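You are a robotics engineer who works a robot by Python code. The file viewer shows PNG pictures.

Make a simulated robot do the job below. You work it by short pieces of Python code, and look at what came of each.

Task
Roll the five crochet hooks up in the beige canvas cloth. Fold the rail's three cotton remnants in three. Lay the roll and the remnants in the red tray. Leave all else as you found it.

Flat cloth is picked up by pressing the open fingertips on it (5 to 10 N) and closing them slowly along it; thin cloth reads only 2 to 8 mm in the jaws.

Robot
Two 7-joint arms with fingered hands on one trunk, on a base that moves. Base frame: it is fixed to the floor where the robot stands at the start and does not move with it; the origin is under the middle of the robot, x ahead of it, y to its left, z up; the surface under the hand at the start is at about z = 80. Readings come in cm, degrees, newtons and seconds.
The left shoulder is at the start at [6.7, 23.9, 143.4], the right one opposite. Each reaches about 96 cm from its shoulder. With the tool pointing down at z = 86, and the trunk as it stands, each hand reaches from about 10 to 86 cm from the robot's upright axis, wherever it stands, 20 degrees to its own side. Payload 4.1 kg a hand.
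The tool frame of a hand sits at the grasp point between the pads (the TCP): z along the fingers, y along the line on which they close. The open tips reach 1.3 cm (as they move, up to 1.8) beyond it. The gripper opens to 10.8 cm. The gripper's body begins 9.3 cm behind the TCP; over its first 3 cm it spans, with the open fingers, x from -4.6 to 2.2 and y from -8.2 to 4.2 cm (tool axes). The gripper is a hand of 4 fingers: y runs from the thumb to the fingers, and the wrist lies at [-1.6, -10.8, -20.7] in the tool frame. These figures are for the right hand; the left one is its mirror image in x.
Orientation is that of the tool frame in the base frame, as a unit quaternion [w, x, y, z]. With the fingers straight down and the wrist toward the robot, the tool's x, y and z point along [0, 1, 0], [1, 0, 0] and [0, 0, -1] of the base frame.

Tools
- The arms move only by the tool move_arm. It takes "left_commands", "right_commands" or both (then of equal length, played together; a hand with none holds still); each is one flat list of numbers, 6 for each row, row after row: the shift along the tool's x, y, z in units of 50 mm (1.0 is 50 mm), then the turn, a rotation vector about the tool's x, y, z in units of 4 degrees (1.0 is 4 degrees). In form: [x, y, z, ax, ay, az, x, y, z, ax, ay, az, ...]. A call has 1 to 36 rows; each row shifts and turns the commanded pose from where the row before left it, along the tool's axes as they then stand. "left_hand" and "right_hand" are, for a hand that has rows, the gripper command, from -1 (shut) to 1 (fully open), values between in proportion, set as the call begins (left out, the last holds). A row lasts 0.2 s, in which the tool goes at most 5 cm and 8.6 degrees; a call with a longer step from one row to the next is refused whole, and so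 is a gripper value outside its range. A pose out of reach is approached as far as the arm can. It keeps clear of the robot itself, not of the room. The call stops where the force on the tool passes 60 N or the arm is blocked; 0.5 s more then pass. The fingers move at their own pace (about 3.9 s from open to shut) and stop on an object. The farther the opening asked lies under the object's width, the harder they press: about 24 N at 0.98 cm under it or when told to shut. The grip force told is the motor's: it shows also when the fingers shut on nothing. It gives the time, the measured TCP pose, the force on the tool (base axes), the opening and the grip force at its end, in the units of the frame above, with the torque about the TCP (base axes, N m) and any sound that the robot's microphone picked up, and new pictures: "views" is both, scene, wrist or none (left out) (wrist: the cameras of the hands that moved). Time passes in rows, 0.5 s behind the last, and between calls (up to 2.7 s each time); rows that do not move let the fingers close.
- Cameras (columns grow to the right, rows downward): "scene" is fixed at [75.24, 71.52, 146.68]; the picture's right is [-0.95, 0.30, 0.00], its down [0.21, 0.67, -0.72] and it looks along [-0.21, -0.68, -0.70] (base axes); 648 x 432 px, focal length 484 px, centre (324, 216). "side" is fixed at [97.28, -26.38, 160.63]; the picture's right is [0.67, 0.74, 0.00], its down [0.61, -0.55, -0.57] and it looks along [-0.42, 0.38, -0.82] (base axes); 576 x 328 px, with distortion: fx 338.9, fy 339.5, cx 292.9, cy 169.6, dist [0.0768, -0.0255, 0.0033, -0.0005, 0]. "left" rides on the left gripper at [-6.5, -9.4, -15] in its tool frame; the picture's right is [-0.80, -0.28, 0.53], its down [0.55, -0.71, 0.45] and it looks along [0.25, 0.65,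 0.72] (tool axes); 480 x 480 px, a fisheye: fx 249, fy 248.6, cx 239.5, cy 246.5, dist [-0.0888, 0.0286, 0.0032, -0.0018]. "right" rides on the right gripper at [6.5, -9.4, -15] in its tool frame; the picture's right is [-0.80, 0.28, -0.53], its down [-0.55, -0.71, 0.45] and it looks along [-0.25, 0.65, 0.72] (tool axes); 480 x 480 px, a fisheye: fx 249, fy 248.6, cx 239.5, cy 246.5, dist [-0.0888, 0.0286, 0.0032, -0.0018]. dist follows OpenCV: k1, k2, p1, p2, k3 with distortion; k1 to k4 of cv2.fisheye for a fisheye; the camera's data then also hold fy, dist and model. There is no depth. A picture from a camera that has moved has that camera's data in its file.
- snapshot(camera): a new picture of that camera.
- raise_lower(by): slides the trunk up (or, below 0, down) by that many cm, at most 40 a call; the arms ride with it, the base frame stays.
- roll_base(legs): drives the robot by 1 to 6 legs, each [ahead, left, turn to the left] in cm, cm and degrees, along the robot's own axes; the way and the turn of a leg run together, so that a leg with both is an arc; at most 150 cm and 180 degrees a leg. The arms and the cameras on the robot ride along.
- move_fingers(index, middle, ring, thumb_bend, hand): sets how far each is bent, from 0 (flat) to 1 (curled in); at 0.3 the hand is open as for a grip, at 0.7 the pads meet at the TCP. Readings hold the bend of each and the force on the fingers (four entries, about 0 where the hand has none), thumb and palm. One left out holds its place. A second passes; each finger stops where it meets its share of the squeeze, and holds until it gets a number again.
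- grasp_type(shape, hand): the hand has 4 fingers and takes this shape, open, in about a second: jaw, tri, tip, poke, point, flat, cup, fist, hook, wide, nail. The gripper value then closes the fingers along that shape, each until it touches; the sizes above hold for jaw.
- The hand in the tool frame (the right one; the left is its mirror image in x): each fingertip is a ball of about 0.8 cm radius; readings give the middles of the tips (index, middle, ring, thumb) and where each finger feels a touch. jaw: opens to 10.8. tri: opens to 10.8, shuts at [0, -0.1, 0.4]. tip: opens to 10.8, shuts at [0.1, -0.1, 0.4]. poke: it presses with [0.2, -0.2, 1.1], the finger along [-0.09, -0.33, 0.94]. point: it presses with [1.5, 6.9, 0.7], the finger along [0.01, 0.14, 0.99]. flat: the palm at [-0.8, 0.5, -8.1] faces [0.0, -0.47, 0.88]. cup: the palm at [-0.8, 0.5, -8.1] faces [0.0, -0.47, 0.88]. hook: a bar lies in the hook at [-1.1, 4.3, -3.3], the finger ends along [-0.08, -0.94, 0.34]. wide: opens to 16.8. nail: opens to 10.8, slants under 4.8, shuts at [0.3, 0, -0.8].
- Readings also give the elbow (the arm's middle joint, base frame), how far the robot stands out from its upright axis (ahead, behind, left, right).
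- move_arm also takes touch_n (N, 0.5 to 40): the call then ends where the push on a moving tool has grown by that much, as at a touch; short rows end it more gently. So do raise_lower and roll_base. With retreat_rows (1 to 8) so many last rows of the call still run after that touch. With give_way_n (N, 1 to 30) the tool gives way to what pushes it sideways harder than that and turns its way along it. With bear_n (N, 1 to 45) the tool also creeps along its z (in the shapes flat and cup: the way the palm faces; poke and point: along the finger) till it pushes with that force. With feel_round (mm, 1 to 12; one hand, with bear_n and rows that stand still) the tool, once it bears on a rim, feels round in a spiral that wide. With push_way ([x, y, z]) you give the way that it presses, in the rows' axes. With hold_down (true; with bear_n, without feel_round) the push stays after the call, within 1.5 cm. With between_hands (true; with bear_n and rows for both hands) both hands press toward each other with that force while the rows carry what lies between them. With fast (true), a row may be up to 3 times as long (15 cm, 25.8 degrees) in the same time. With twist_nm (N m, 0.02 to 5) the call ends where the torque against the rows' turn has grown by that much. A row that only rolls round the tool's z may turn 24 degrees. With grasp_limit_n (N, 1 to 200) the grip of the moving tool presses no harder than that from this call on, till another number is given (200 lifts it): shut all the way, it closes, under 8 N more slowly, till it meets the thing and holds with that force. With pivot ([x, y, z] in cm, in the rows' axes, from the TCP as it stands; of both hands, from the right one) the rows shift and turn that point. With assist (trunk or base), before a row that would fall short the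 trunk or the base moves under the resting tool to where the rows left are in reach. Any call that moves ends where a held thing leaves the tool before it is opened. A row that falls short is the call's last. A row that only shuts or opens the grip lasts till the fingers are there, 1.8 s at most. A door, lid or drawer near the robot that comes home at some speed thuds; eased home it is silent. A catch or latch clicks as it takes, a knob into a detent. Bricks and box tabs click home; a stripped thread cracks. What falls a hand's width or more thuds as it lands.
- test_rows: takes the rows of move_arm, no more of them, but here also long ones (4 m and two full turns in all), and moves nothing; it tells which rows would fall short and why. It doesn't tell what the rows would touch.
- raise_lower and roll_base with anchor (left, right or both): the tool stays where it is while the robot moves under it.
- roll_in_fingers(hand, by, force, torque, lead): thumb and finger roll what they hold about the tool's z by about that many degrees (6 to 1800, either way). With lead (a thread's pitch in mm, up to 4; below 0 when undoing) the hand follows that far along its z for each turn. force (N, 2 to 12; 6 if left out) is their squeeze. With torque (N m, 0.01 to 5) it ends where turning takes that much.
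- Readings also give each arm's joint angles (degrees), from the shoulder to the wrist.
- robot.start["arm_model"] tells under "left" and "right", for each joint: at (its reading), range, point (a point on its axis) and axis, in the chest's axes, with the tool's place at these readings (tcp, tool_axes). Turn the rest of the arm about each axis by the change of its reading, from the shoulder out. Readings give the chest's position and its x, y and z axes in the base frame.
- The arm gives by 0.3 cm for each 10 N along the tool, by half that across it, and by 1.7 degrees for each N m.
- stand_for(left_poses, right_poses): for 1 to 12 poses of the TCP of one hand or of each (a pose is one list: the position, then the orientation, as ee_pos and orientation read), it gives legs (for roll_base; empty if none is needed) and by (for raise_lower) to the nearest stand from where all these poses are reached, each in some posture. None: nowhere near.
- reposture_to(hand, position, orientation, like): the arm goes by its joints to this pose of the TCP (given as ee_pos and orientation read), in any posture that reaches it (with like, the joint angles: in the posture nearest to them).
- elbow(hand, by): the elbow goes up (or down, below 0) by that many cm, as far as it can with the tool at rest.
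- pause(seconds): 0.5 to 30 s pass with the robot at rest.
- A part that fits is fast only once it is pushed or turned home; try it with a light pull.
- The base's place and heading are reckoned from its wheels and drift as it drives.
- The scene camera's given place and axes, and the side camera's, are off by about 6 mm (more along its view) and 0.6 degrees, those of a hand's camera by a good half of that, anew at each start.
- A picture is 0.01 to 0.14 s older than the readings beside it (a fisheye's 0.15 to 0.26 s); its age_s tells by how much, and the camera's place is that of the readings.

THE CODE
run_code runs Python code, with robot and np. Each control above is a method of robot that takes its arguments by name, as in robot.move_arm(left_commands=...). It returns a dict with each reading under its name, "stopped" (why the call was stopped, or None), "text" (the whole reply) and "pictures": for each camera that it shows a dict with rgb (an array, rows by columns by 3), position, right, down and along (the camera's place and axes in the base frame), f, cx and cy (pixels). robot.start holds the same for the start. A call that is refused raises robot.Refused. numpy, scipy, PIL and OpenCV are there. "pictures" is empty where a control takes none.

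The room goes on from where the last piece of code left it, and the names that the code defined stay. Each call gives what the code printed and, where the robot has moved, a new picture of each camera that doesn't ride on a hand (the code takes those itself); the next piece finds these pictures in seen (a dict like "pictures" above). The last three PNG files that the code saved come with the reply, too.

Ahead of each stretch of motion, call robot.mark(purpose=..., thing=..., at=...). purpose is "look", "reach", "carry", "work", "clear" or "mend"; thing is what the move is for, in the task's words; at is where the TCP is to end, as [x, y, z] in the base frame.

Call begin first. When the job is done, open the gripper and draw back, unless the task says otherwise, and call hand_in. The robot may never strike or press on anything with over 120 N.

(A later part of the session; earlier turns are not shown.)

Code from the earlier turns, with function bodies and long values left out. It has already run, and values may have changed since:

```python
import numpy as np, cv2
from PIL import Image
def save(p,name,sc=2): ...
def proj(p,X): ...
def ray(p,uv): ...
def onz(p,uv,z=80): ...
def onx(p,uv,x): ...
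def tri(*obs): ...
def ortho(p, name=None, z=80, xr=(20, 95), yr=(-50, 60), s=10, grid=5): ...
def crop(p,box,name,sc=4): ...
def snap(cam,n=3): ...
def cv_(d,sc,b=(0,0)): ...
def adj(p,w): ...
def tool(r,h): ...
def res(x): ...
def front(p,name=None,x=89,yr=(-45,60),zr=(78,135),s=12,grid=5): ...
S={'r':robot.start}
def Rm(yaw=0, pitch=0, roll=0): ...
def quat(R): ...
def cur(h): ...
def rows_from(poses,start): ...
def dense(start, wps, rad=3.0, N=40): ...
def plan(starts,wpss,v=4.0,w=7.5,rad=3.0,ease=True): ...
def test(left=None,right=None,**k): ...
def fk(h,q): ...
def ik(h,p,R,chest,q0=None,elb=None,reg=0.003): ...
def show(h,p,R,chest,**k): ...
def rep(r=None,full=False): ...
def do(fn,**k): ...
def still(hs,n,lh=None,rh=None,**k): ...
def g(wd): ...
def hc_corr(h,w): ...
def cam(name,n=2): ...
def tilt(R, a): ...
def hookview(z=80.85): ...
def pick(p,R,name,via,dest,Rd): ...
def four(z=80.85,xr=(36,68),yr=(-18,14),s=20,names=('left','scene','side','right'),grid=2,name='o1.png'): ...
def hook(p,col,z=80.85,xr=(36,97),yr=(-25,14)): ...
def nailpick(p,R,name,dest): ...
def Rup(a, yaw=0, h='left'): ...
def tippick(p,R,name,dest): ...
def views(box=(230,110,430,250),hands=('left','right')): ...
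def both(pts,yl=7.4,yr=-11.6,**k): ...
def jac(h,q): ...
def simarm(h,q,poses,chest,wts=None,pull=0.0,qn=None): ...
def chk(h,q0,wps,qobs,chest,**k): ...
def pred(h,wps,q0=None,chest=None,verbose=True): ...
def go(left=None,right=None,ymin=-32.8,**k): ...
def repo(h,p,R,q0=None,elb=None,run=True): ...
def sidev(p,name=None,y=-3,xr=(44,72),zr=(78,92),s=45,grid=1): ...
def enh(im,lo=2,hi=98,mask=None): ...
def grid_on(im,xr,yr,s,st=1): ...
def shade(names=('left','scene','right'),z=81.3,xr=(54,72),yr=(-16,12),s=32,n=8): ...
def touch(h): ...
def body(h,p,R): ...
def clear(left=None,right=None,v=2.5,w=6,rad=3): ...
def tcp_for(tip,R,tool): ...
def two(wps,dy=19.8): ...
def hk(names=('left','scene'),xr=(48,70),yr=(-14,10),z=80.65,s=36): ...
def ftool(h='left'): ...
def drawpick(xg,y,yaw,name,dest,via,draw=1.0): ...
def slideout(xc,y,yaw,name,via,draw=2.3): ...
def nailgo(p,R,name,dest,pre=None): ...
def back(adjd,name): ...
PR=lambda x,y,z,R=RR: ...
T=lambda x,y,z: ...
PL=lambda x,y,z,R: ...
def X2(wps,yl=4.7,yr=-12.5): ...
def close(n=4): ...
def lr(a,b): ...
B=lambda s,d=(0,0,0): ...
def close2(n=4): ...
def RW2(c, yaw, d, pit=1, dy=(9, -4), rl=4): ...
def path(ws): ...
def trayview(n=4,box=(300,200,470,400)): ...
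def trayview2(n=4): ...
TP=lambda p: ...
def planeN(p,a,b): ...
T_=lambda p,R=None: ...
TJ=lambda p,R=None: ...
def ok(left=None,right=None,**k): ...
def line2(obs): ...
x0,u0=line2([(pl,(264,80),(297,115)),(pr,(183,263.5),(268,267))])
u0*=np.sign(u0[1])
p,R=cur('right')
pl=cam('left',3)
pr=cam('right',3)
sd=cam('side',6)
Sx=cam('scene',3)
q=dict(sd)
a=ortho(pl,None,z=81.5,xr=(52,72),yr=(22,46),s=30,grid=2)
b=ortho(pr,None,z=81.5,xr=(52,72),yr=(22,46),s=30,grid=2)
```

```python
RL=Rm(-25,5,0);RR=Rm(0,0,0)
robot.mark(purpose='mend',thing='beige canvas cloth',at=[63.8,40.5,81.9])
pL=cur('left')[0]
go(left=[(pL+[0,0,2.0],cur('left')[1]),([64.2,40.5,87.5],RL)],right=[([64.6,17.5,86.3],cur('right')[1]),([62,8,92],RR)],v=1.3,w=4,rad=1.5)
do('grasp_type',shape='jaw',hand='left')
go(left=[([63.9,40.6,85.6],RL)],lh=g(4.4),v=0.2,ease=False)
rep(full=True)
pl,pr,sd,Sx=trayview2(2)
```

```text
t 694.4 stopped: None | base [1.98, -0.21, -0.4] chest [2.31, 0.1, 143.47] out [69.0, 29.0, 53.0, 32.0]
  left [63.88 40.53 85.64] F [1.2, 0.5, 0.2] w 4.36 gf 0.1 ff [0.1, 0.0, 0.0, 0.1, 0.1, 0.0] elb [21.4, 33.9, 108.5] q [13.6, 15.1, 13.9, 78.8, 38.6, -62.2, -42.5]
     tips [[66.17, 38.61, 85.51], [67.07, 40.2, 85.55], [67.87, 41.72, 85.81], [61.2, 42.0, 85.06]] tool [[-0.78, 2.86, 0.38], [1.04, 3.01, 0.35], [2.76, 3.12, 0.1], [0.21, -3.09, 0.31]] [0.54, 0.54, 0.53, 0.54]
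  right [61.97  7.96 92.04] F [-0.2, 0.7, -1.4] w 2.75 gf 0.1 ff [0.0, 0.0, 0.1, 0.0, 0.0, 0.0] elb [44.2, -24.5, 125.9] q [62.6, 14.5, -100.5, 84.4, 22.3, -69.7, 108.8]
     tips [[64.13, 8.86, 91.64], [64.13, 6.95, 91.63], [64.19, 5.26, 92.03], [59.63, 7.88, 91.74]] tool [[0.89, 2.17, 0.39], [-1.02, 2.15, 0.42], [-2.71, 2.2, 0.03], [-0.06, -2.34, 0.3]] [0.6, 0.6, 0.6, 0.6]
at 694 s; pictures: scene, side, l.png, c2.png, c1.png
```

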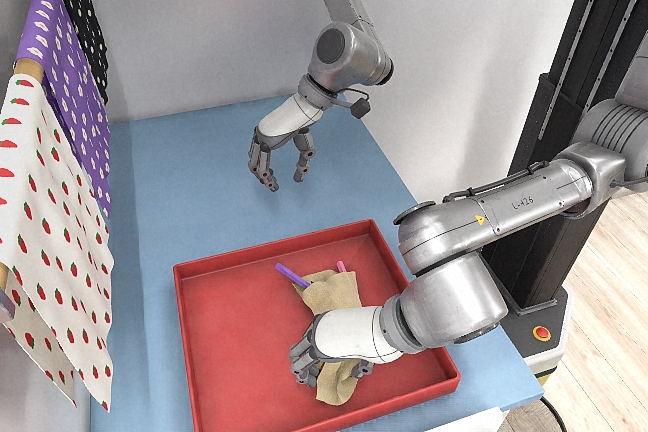

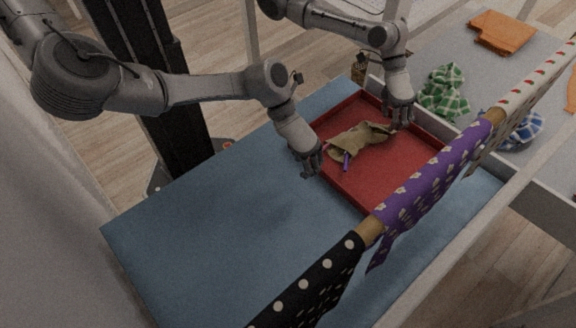

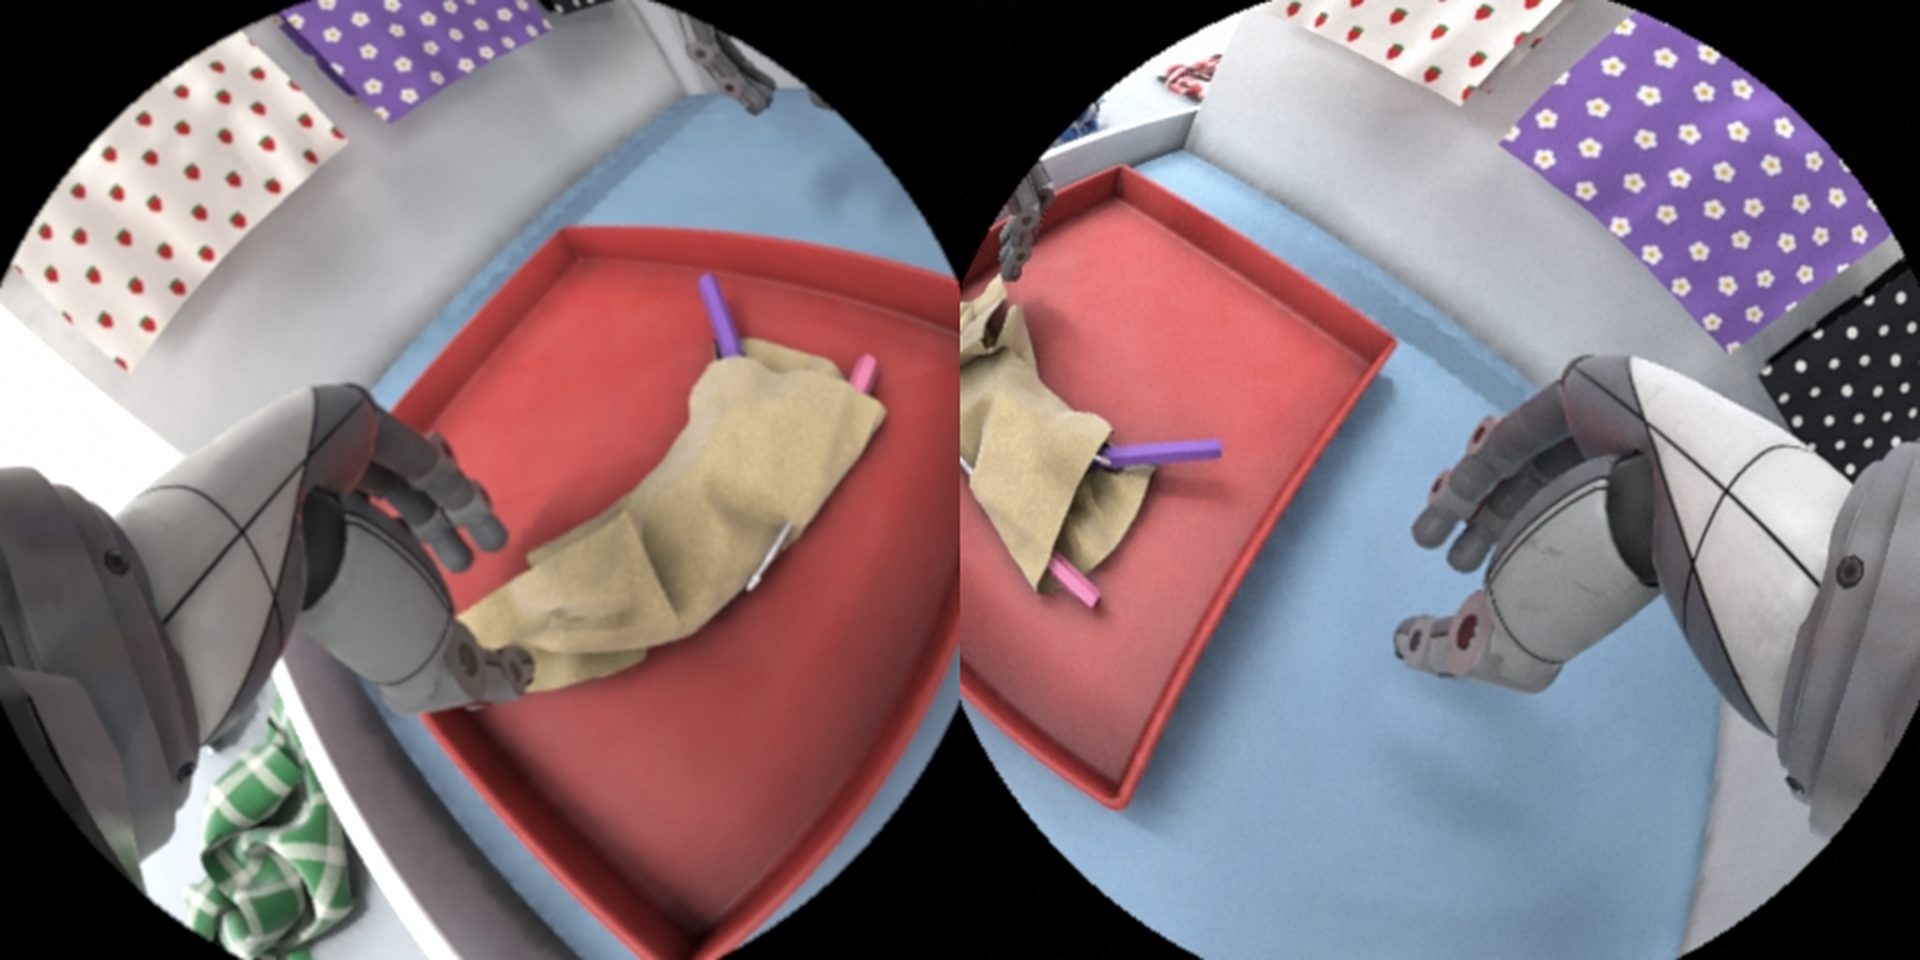

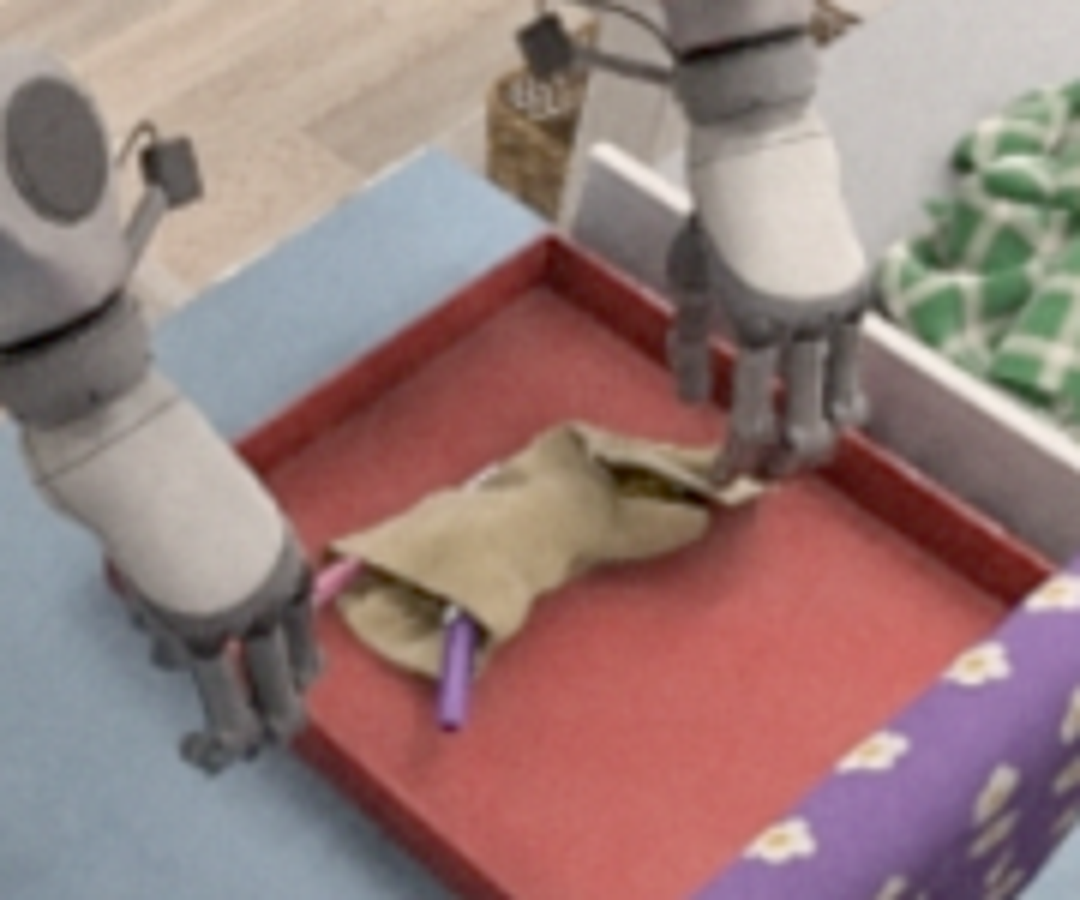

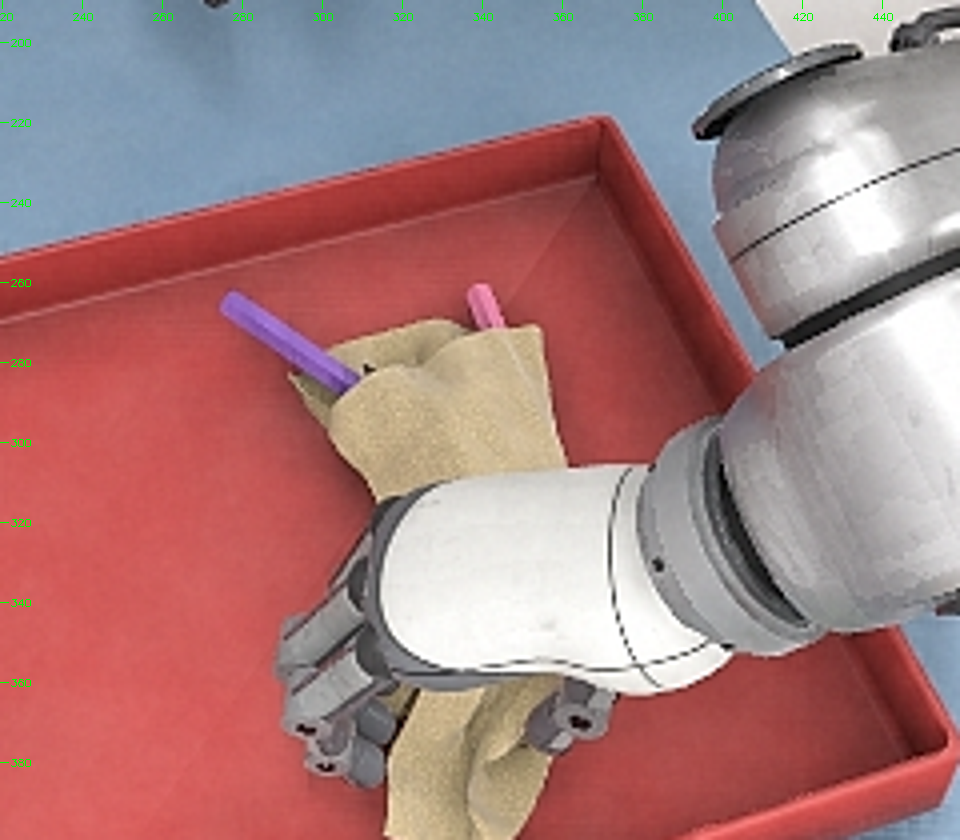

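```python
go(left=[([63.6,40.7,82.1],RL)],v=0.7,ease=False,touch_n=7)
print(cur('left')[0],S['r']['left_wrist_force']);touch('left')
still(['left'],2,bear_n=4)
print(cur('left')[0],S['r']['left_wrist_force']);touch('left')
still(['left'],6,lh=-1,grasp_limit_n=20,bear_n=4)
rep(full=True);touch('left')
pl,pr,sd,Sx=trayview2(1)
```

```text
[63.65 40.73 82.1 ] [2.0, 2.3, 0.5]
left touch [] [0.0, 0.0, 0.1, 0.0, 0.3, 0.0]
   > left_touch: [-, -, -, [-0.13, -3.27, 1.38]]
[63.64 40.75 82.06] [1.8, 1.6, 5.2]
left touch [('thumb', [60.74, 41.95, 80.41])] [0.0, 0.1, 0.0, 0.0, 5.0, 0.1]
   > left_touch: [-, -, -, [-0.4, -1.56, 1.5]]
t 701.2 stopped: None | base [1.98, -0.21, -0.4] chest [2.22, 0.04, 143.47] out [67.0, 29.0, 54.0, 32.0]
  left [63.65 40.76 82.03] F [2.1, 1.2, 5.8] w 0.0 gf 19.6 ff [0.1, 0.0, 0.1, 0.0, 4.2, 0.1] elb [21.9, 34.0, 108.7] q [14.4, 15.3, 13.4, 71.7, 40.9, -57.1, -46.7]
     tips [[63.55, 39.94, 81.68], [64.22, 41.59, 81.57], [64.83, 43.18, 81.91], [62.65, 41.28, 81.52]] tool [[-0.79, 0.22, 0.37], [0.99, 0.13, 0.47], [2.69, 0.04, 0.12], [0.05, -1.17, 0.41]] [0.7, 0.71, 0.72, 0.7]
  right [62.    7.93 92.07] F [-0.2, -0.6, -2.0] w 2.75 gf 0.0 ff [0.0, 0.1, 0.1, 0.0, 0.1, 0.0] elb [44.2, -24.4, 125.9] q [62.6, 14.4, -100.4, 84.3, 22.4, -69.5, 108.7]
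     tips [[64.16, 8.83, 91.67], [64.16, 6.92, 91.66], [64.22, 5.23, 92.06], [59.66, 7.85, 91.77]] tool [[0.89, 2.17, 0.39], [-1.02, 2.15, 0.42], [-2.71, 2.2, 0.03], [-0.06, -2.34, 0.3]] [0.6, 0.6, 0.6, 0.6]
left touch [('thumb', [62.19, 40.99, 80.4])] [0.1, 0.0, 0.1, 0.0, 4.2, 0.1]
at 701 s; pictures: scene, side, l.png, c2.png, c1.png
```

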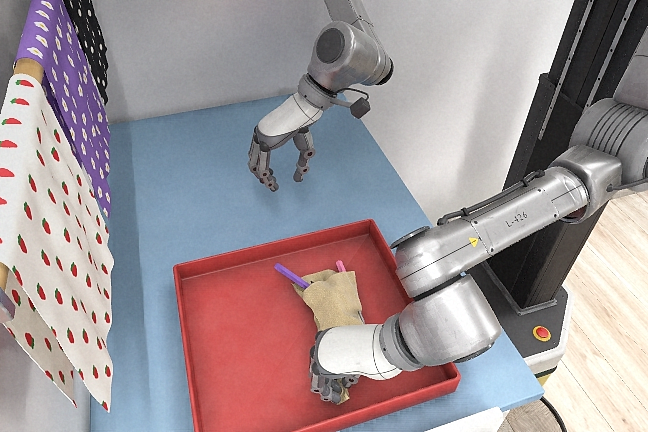

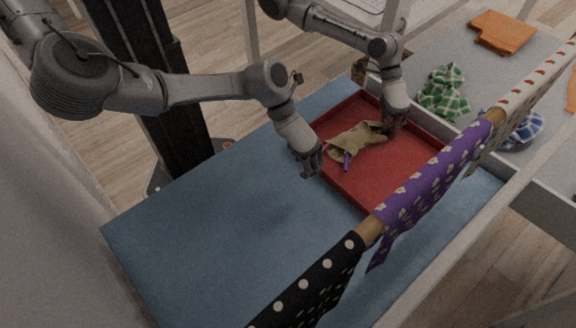

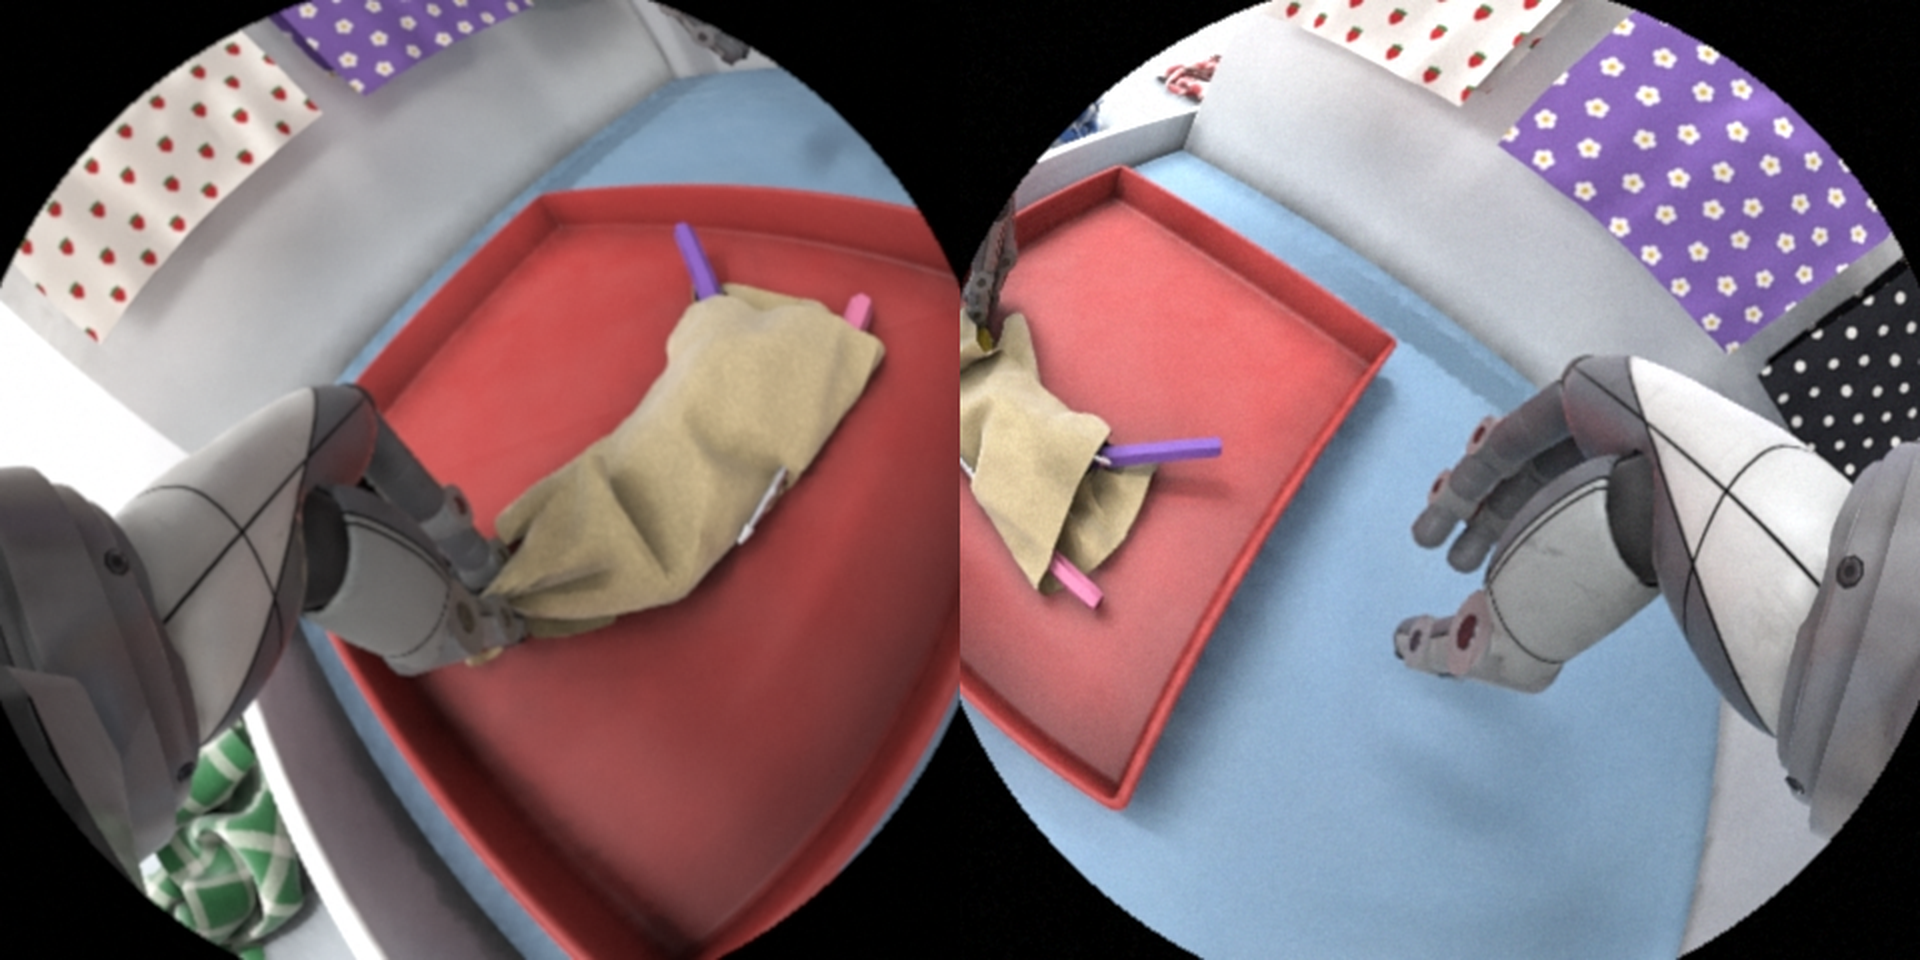

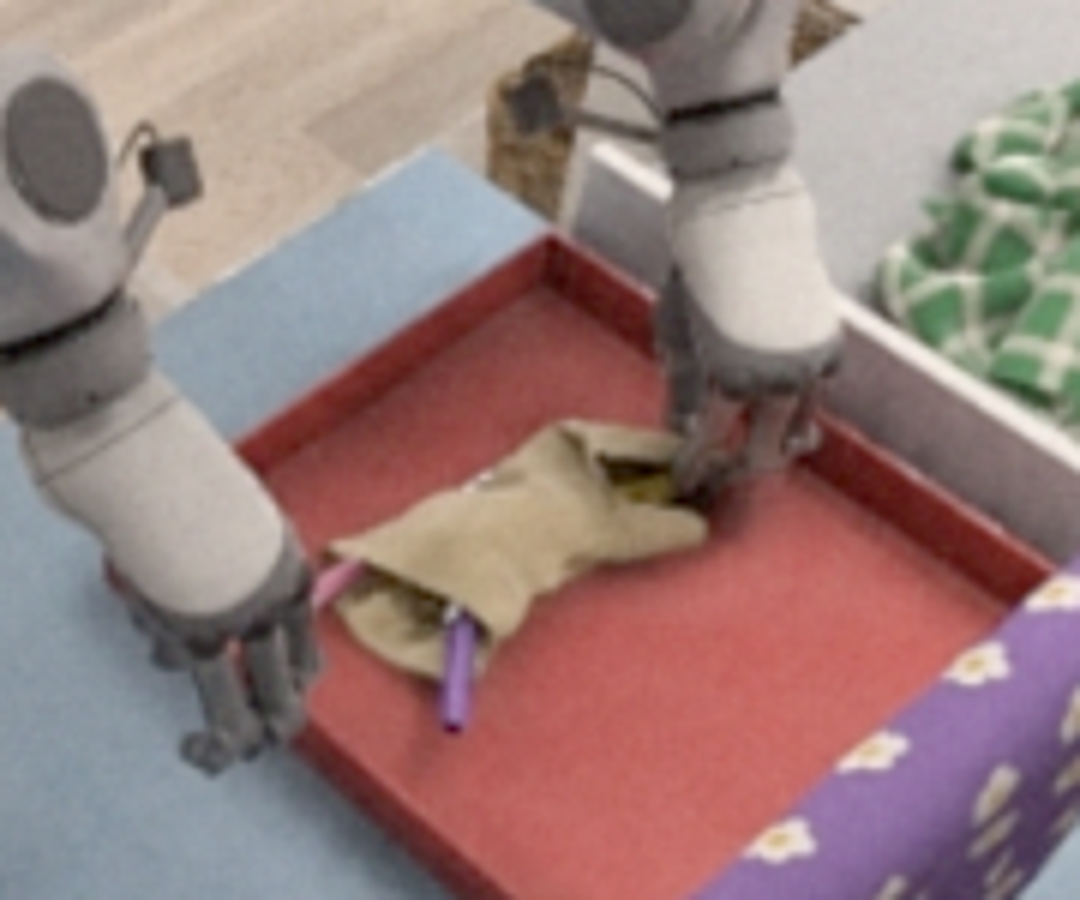

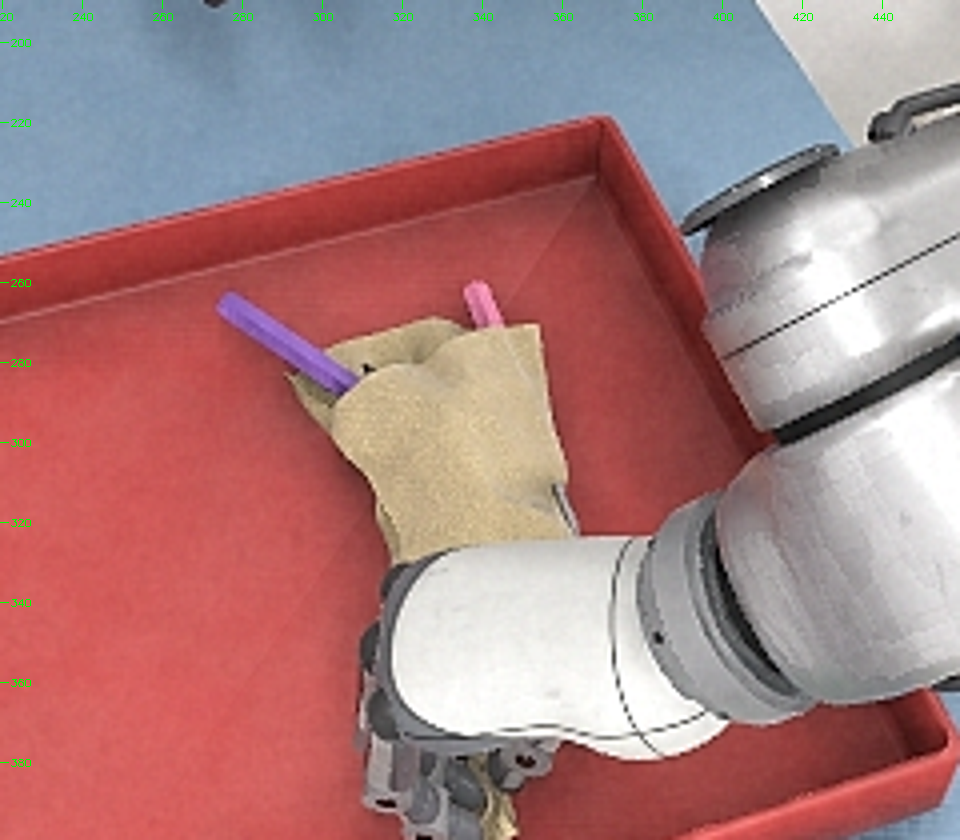

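```python
RL2=Rm(-15,10,0)
robot.mark(purpose='mend',thing='beige canvas cloth',at=[63,33,97])
go(left=[([63.7,40.3,86],RL),([63.5,37.5,92.5],RL2),([63,33.5,97],RL2)],v=0.9,w=3,rad=3)
rep()
pl,pr,sd,Sx=trayview2(1)
```

```text
t 705.7 stopped: None | base [1.98, -0.21, -0.4] chest [2.29, 0.08, 143.43] out [66.0, 29.0, 44.0, 32.0]
  left [62.92 33.45 96.85] F [-0.8, 0.5, -2.3] w 0.0 gf 19.9 ff [0.0, 0.0, 0.0, 0.0, 0.0, 0.1] elb [16.8, 32.7, 106.9] q [6.8, 13.4, 3.9, 105.5, 24.6, -66.4, -13.8]
  right [61.99  7.97 92.15] F [1.1, -1.6, -2.3] w 2.75 gf 0.1 ff [0.0, 0.1, 0.0, 0.1, 0.0, 0.0] elb [44.2, -24.5, 126.0] q [62.7, 14.5, -100.3, 84.6, 22.4, -69.8, 108.7]
at 706 s; pictures: scene, side, l.png, c2.png, c1.png
```

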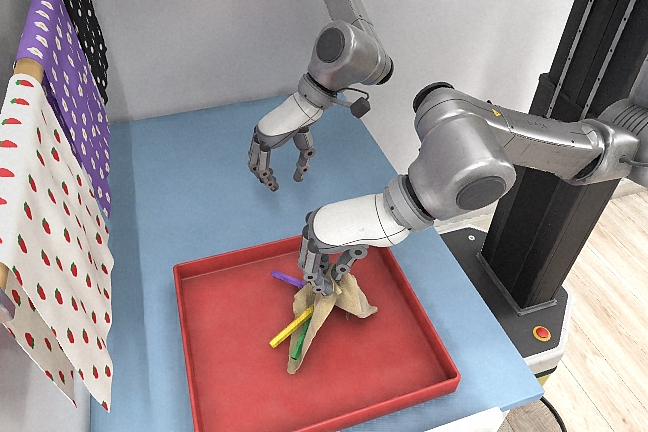

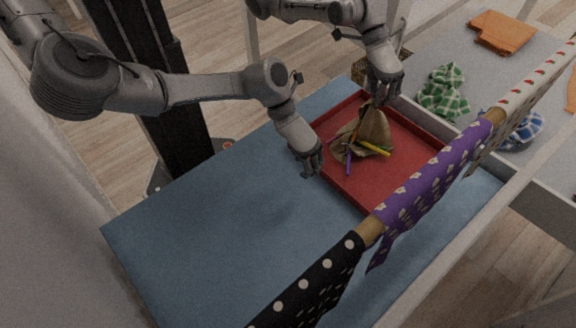

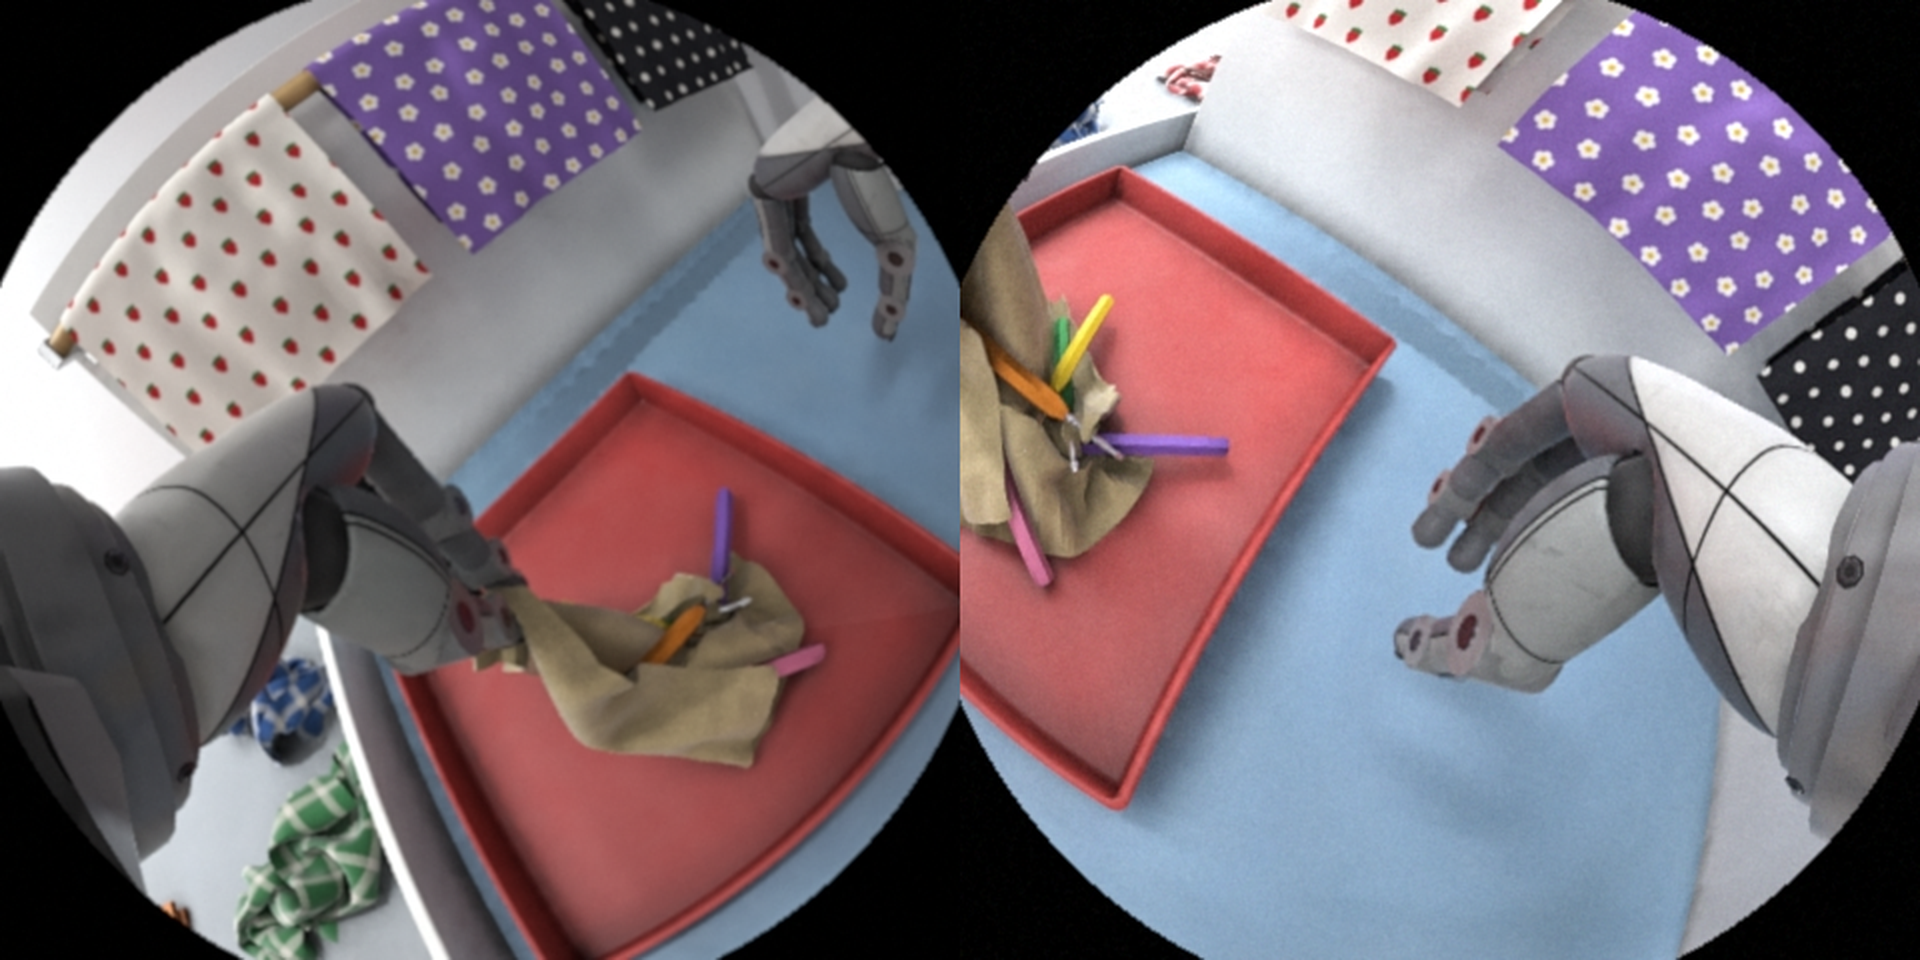

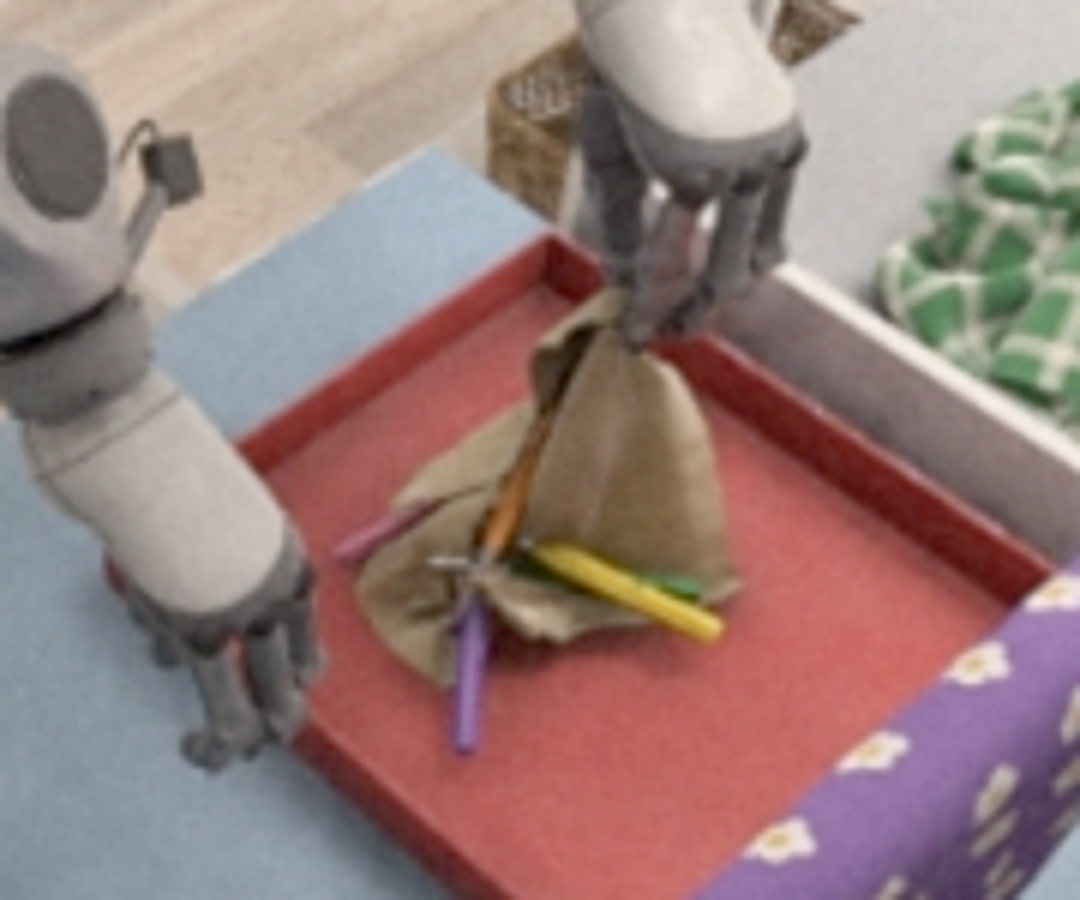

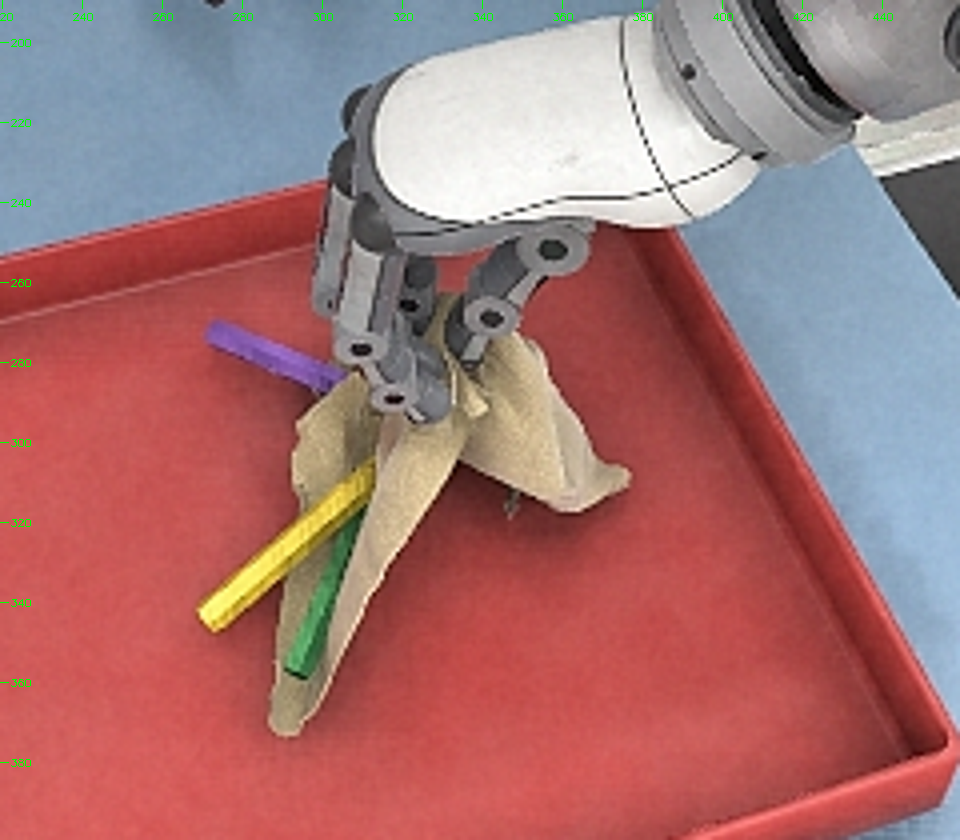

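```python
pl=cam('left',3);pr=cam('right',3);sd=cam('side',6);Sx=cam('scene',3)
crop(pl,(290,230,430,390),'a.png',7);crop(pr,(0,135,145,300),'b.png',7)
q=dict(sd);q['rgb']=np.clip((sd['rgb']/255.)**0.7*330,0,255).astype(np.uint8);crop(q,(320,100,405,185),'c.png',12)
```

```text
at 710 s; pictures: a.png, b.png, c.png
```

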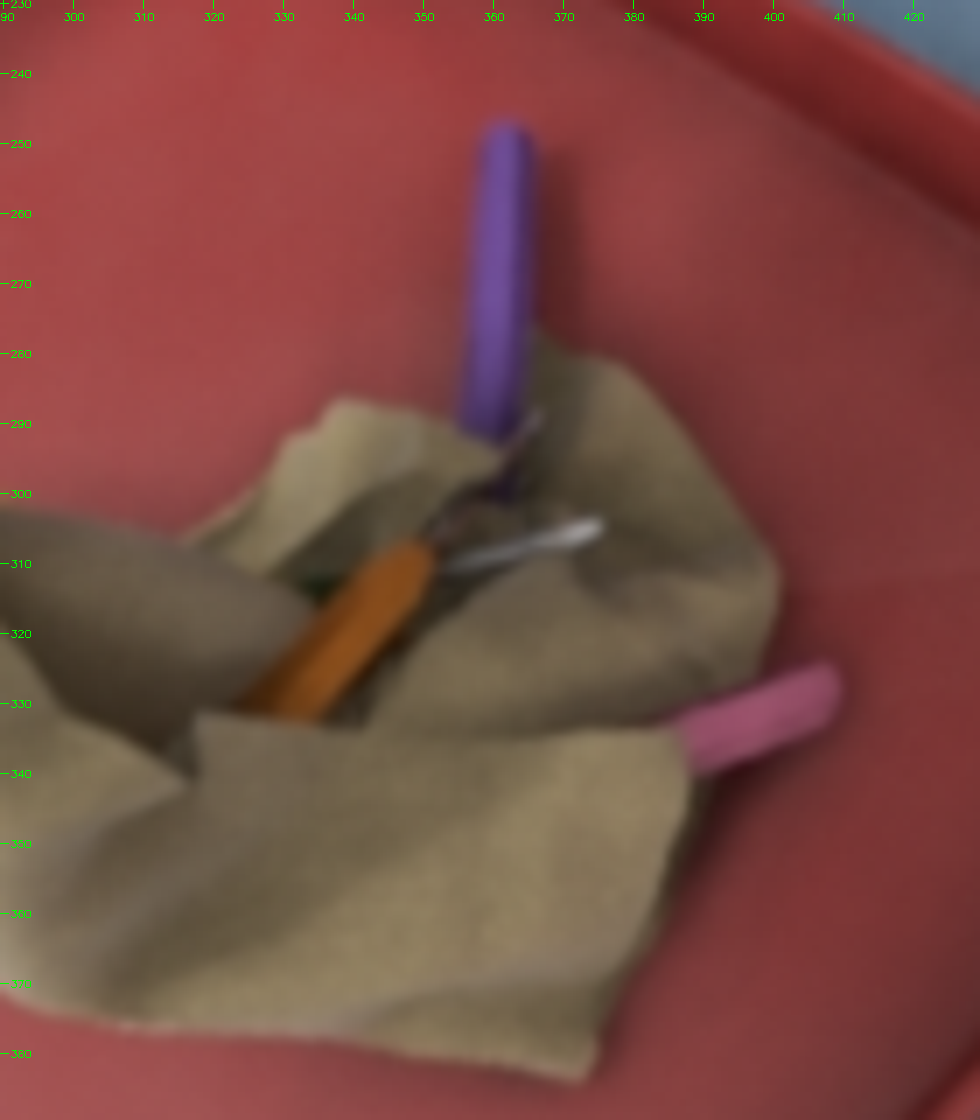

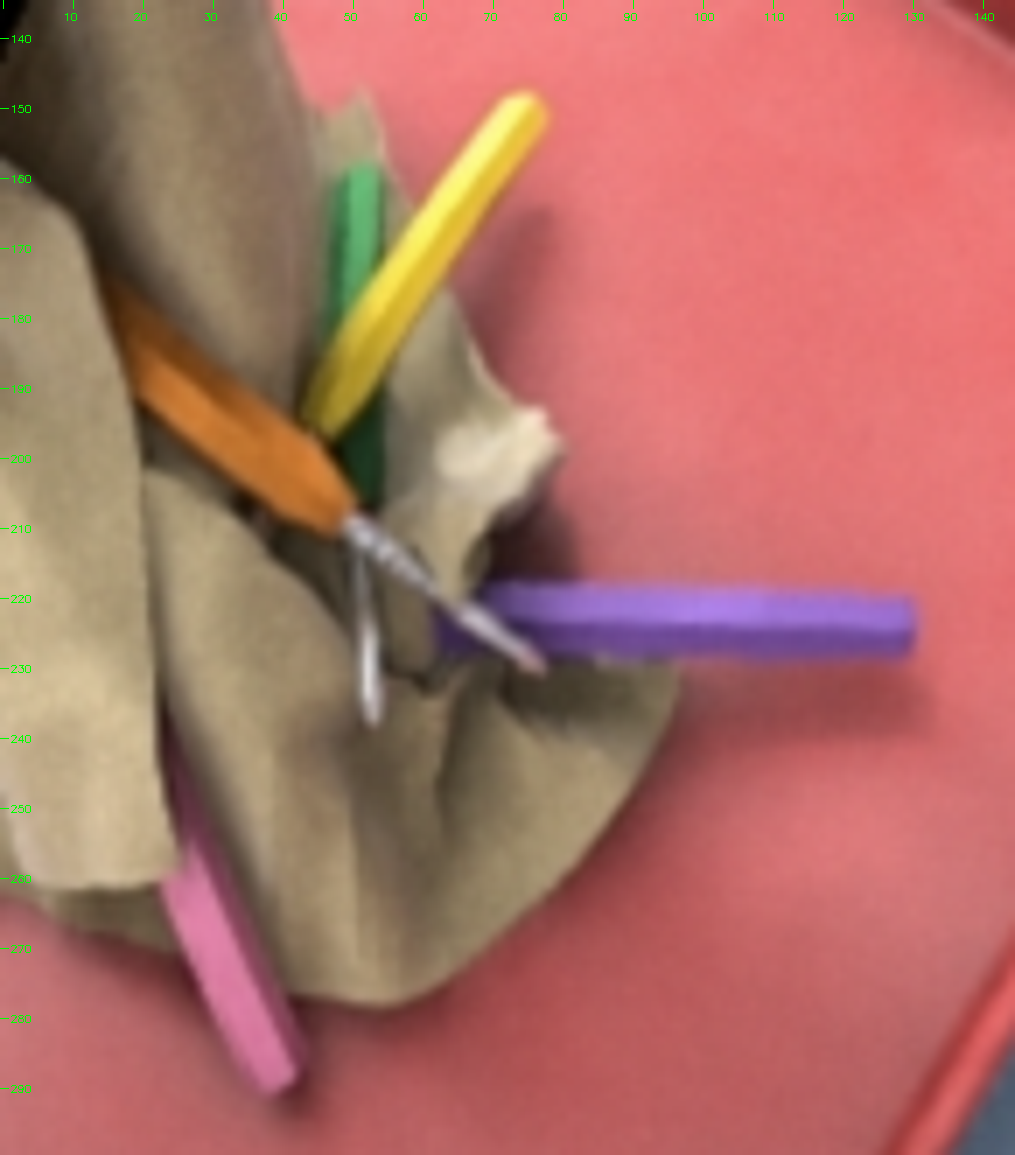

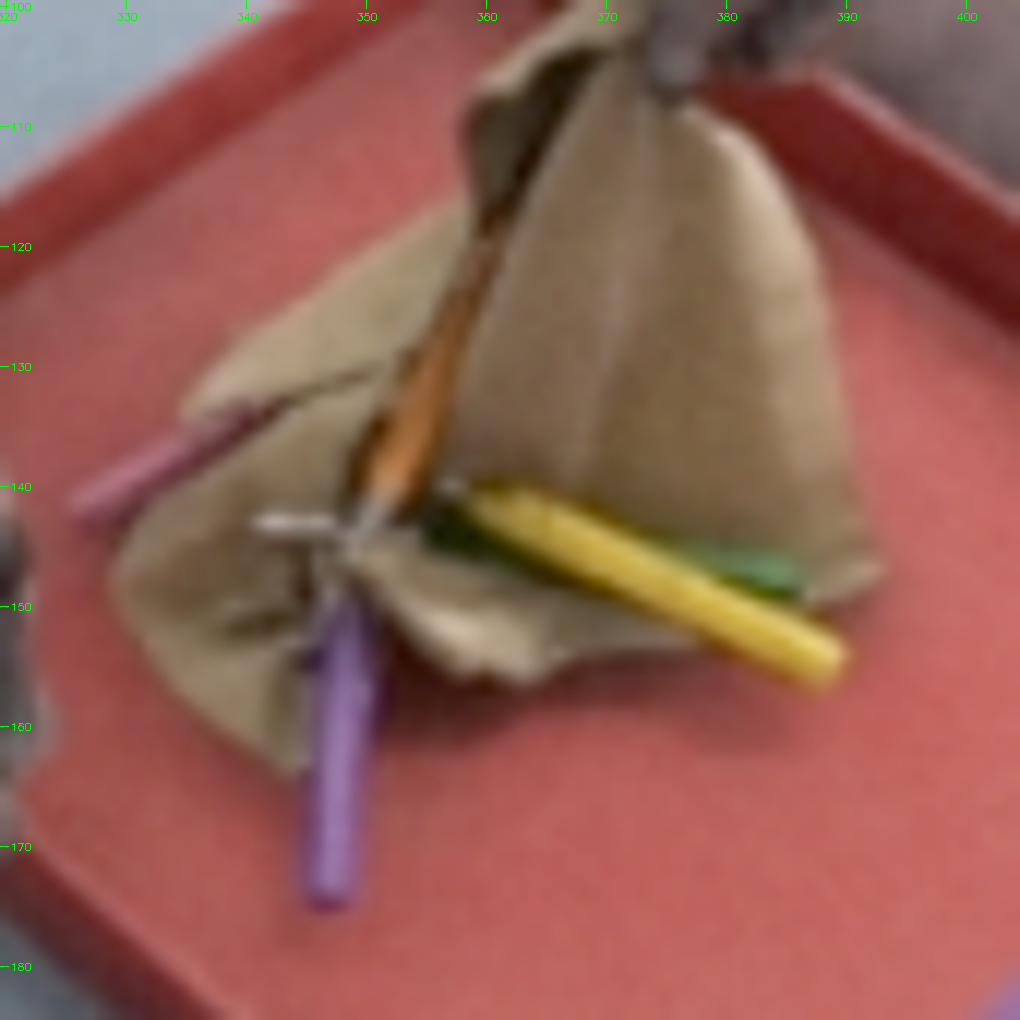

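```python
robot.mark(purpose='mend',thing='beige canvas cloth',at=[62,30.5,105])
go(left=[([62,30.5,105],RL2)],v=0.55,w=3,rad=3)
rep()
pl,pr,sd,Sx=trayview2(1)
```

```text
t 714.8 stopped: None | base [1.98, -0.21, -0.4] chest [2.29, 0.06, 143.43] out [66.0, 29.0, 40.0, 32.0]
  left [ 61.95  30.5  104.93] F [1.1, 1.4, -1.8] w 0.0 gf 19.8 ff [0.1, 0.0, 0.0, 0.0, 0.0, 0.0] elb [18.5, 32.2, 107.2] q [9.3, 13.0, 2.3, 117.3, 20.6, -79.0, -5.7]
  right [61.99  7.97 92.16] F [1.4, -1.8, -2.3] w 2.75 gf 0.0 ff [0.0, 0.1, 0.0, 0.1, 0.0, 0.0] elb [44.2, -24.5, 126.0] q [62.7, 14.5, -100.3, 84.6, 22.4, -69.8, 108.7]
at 715 s; pictures: scene, side, l.png, c2.png, c1.png
```

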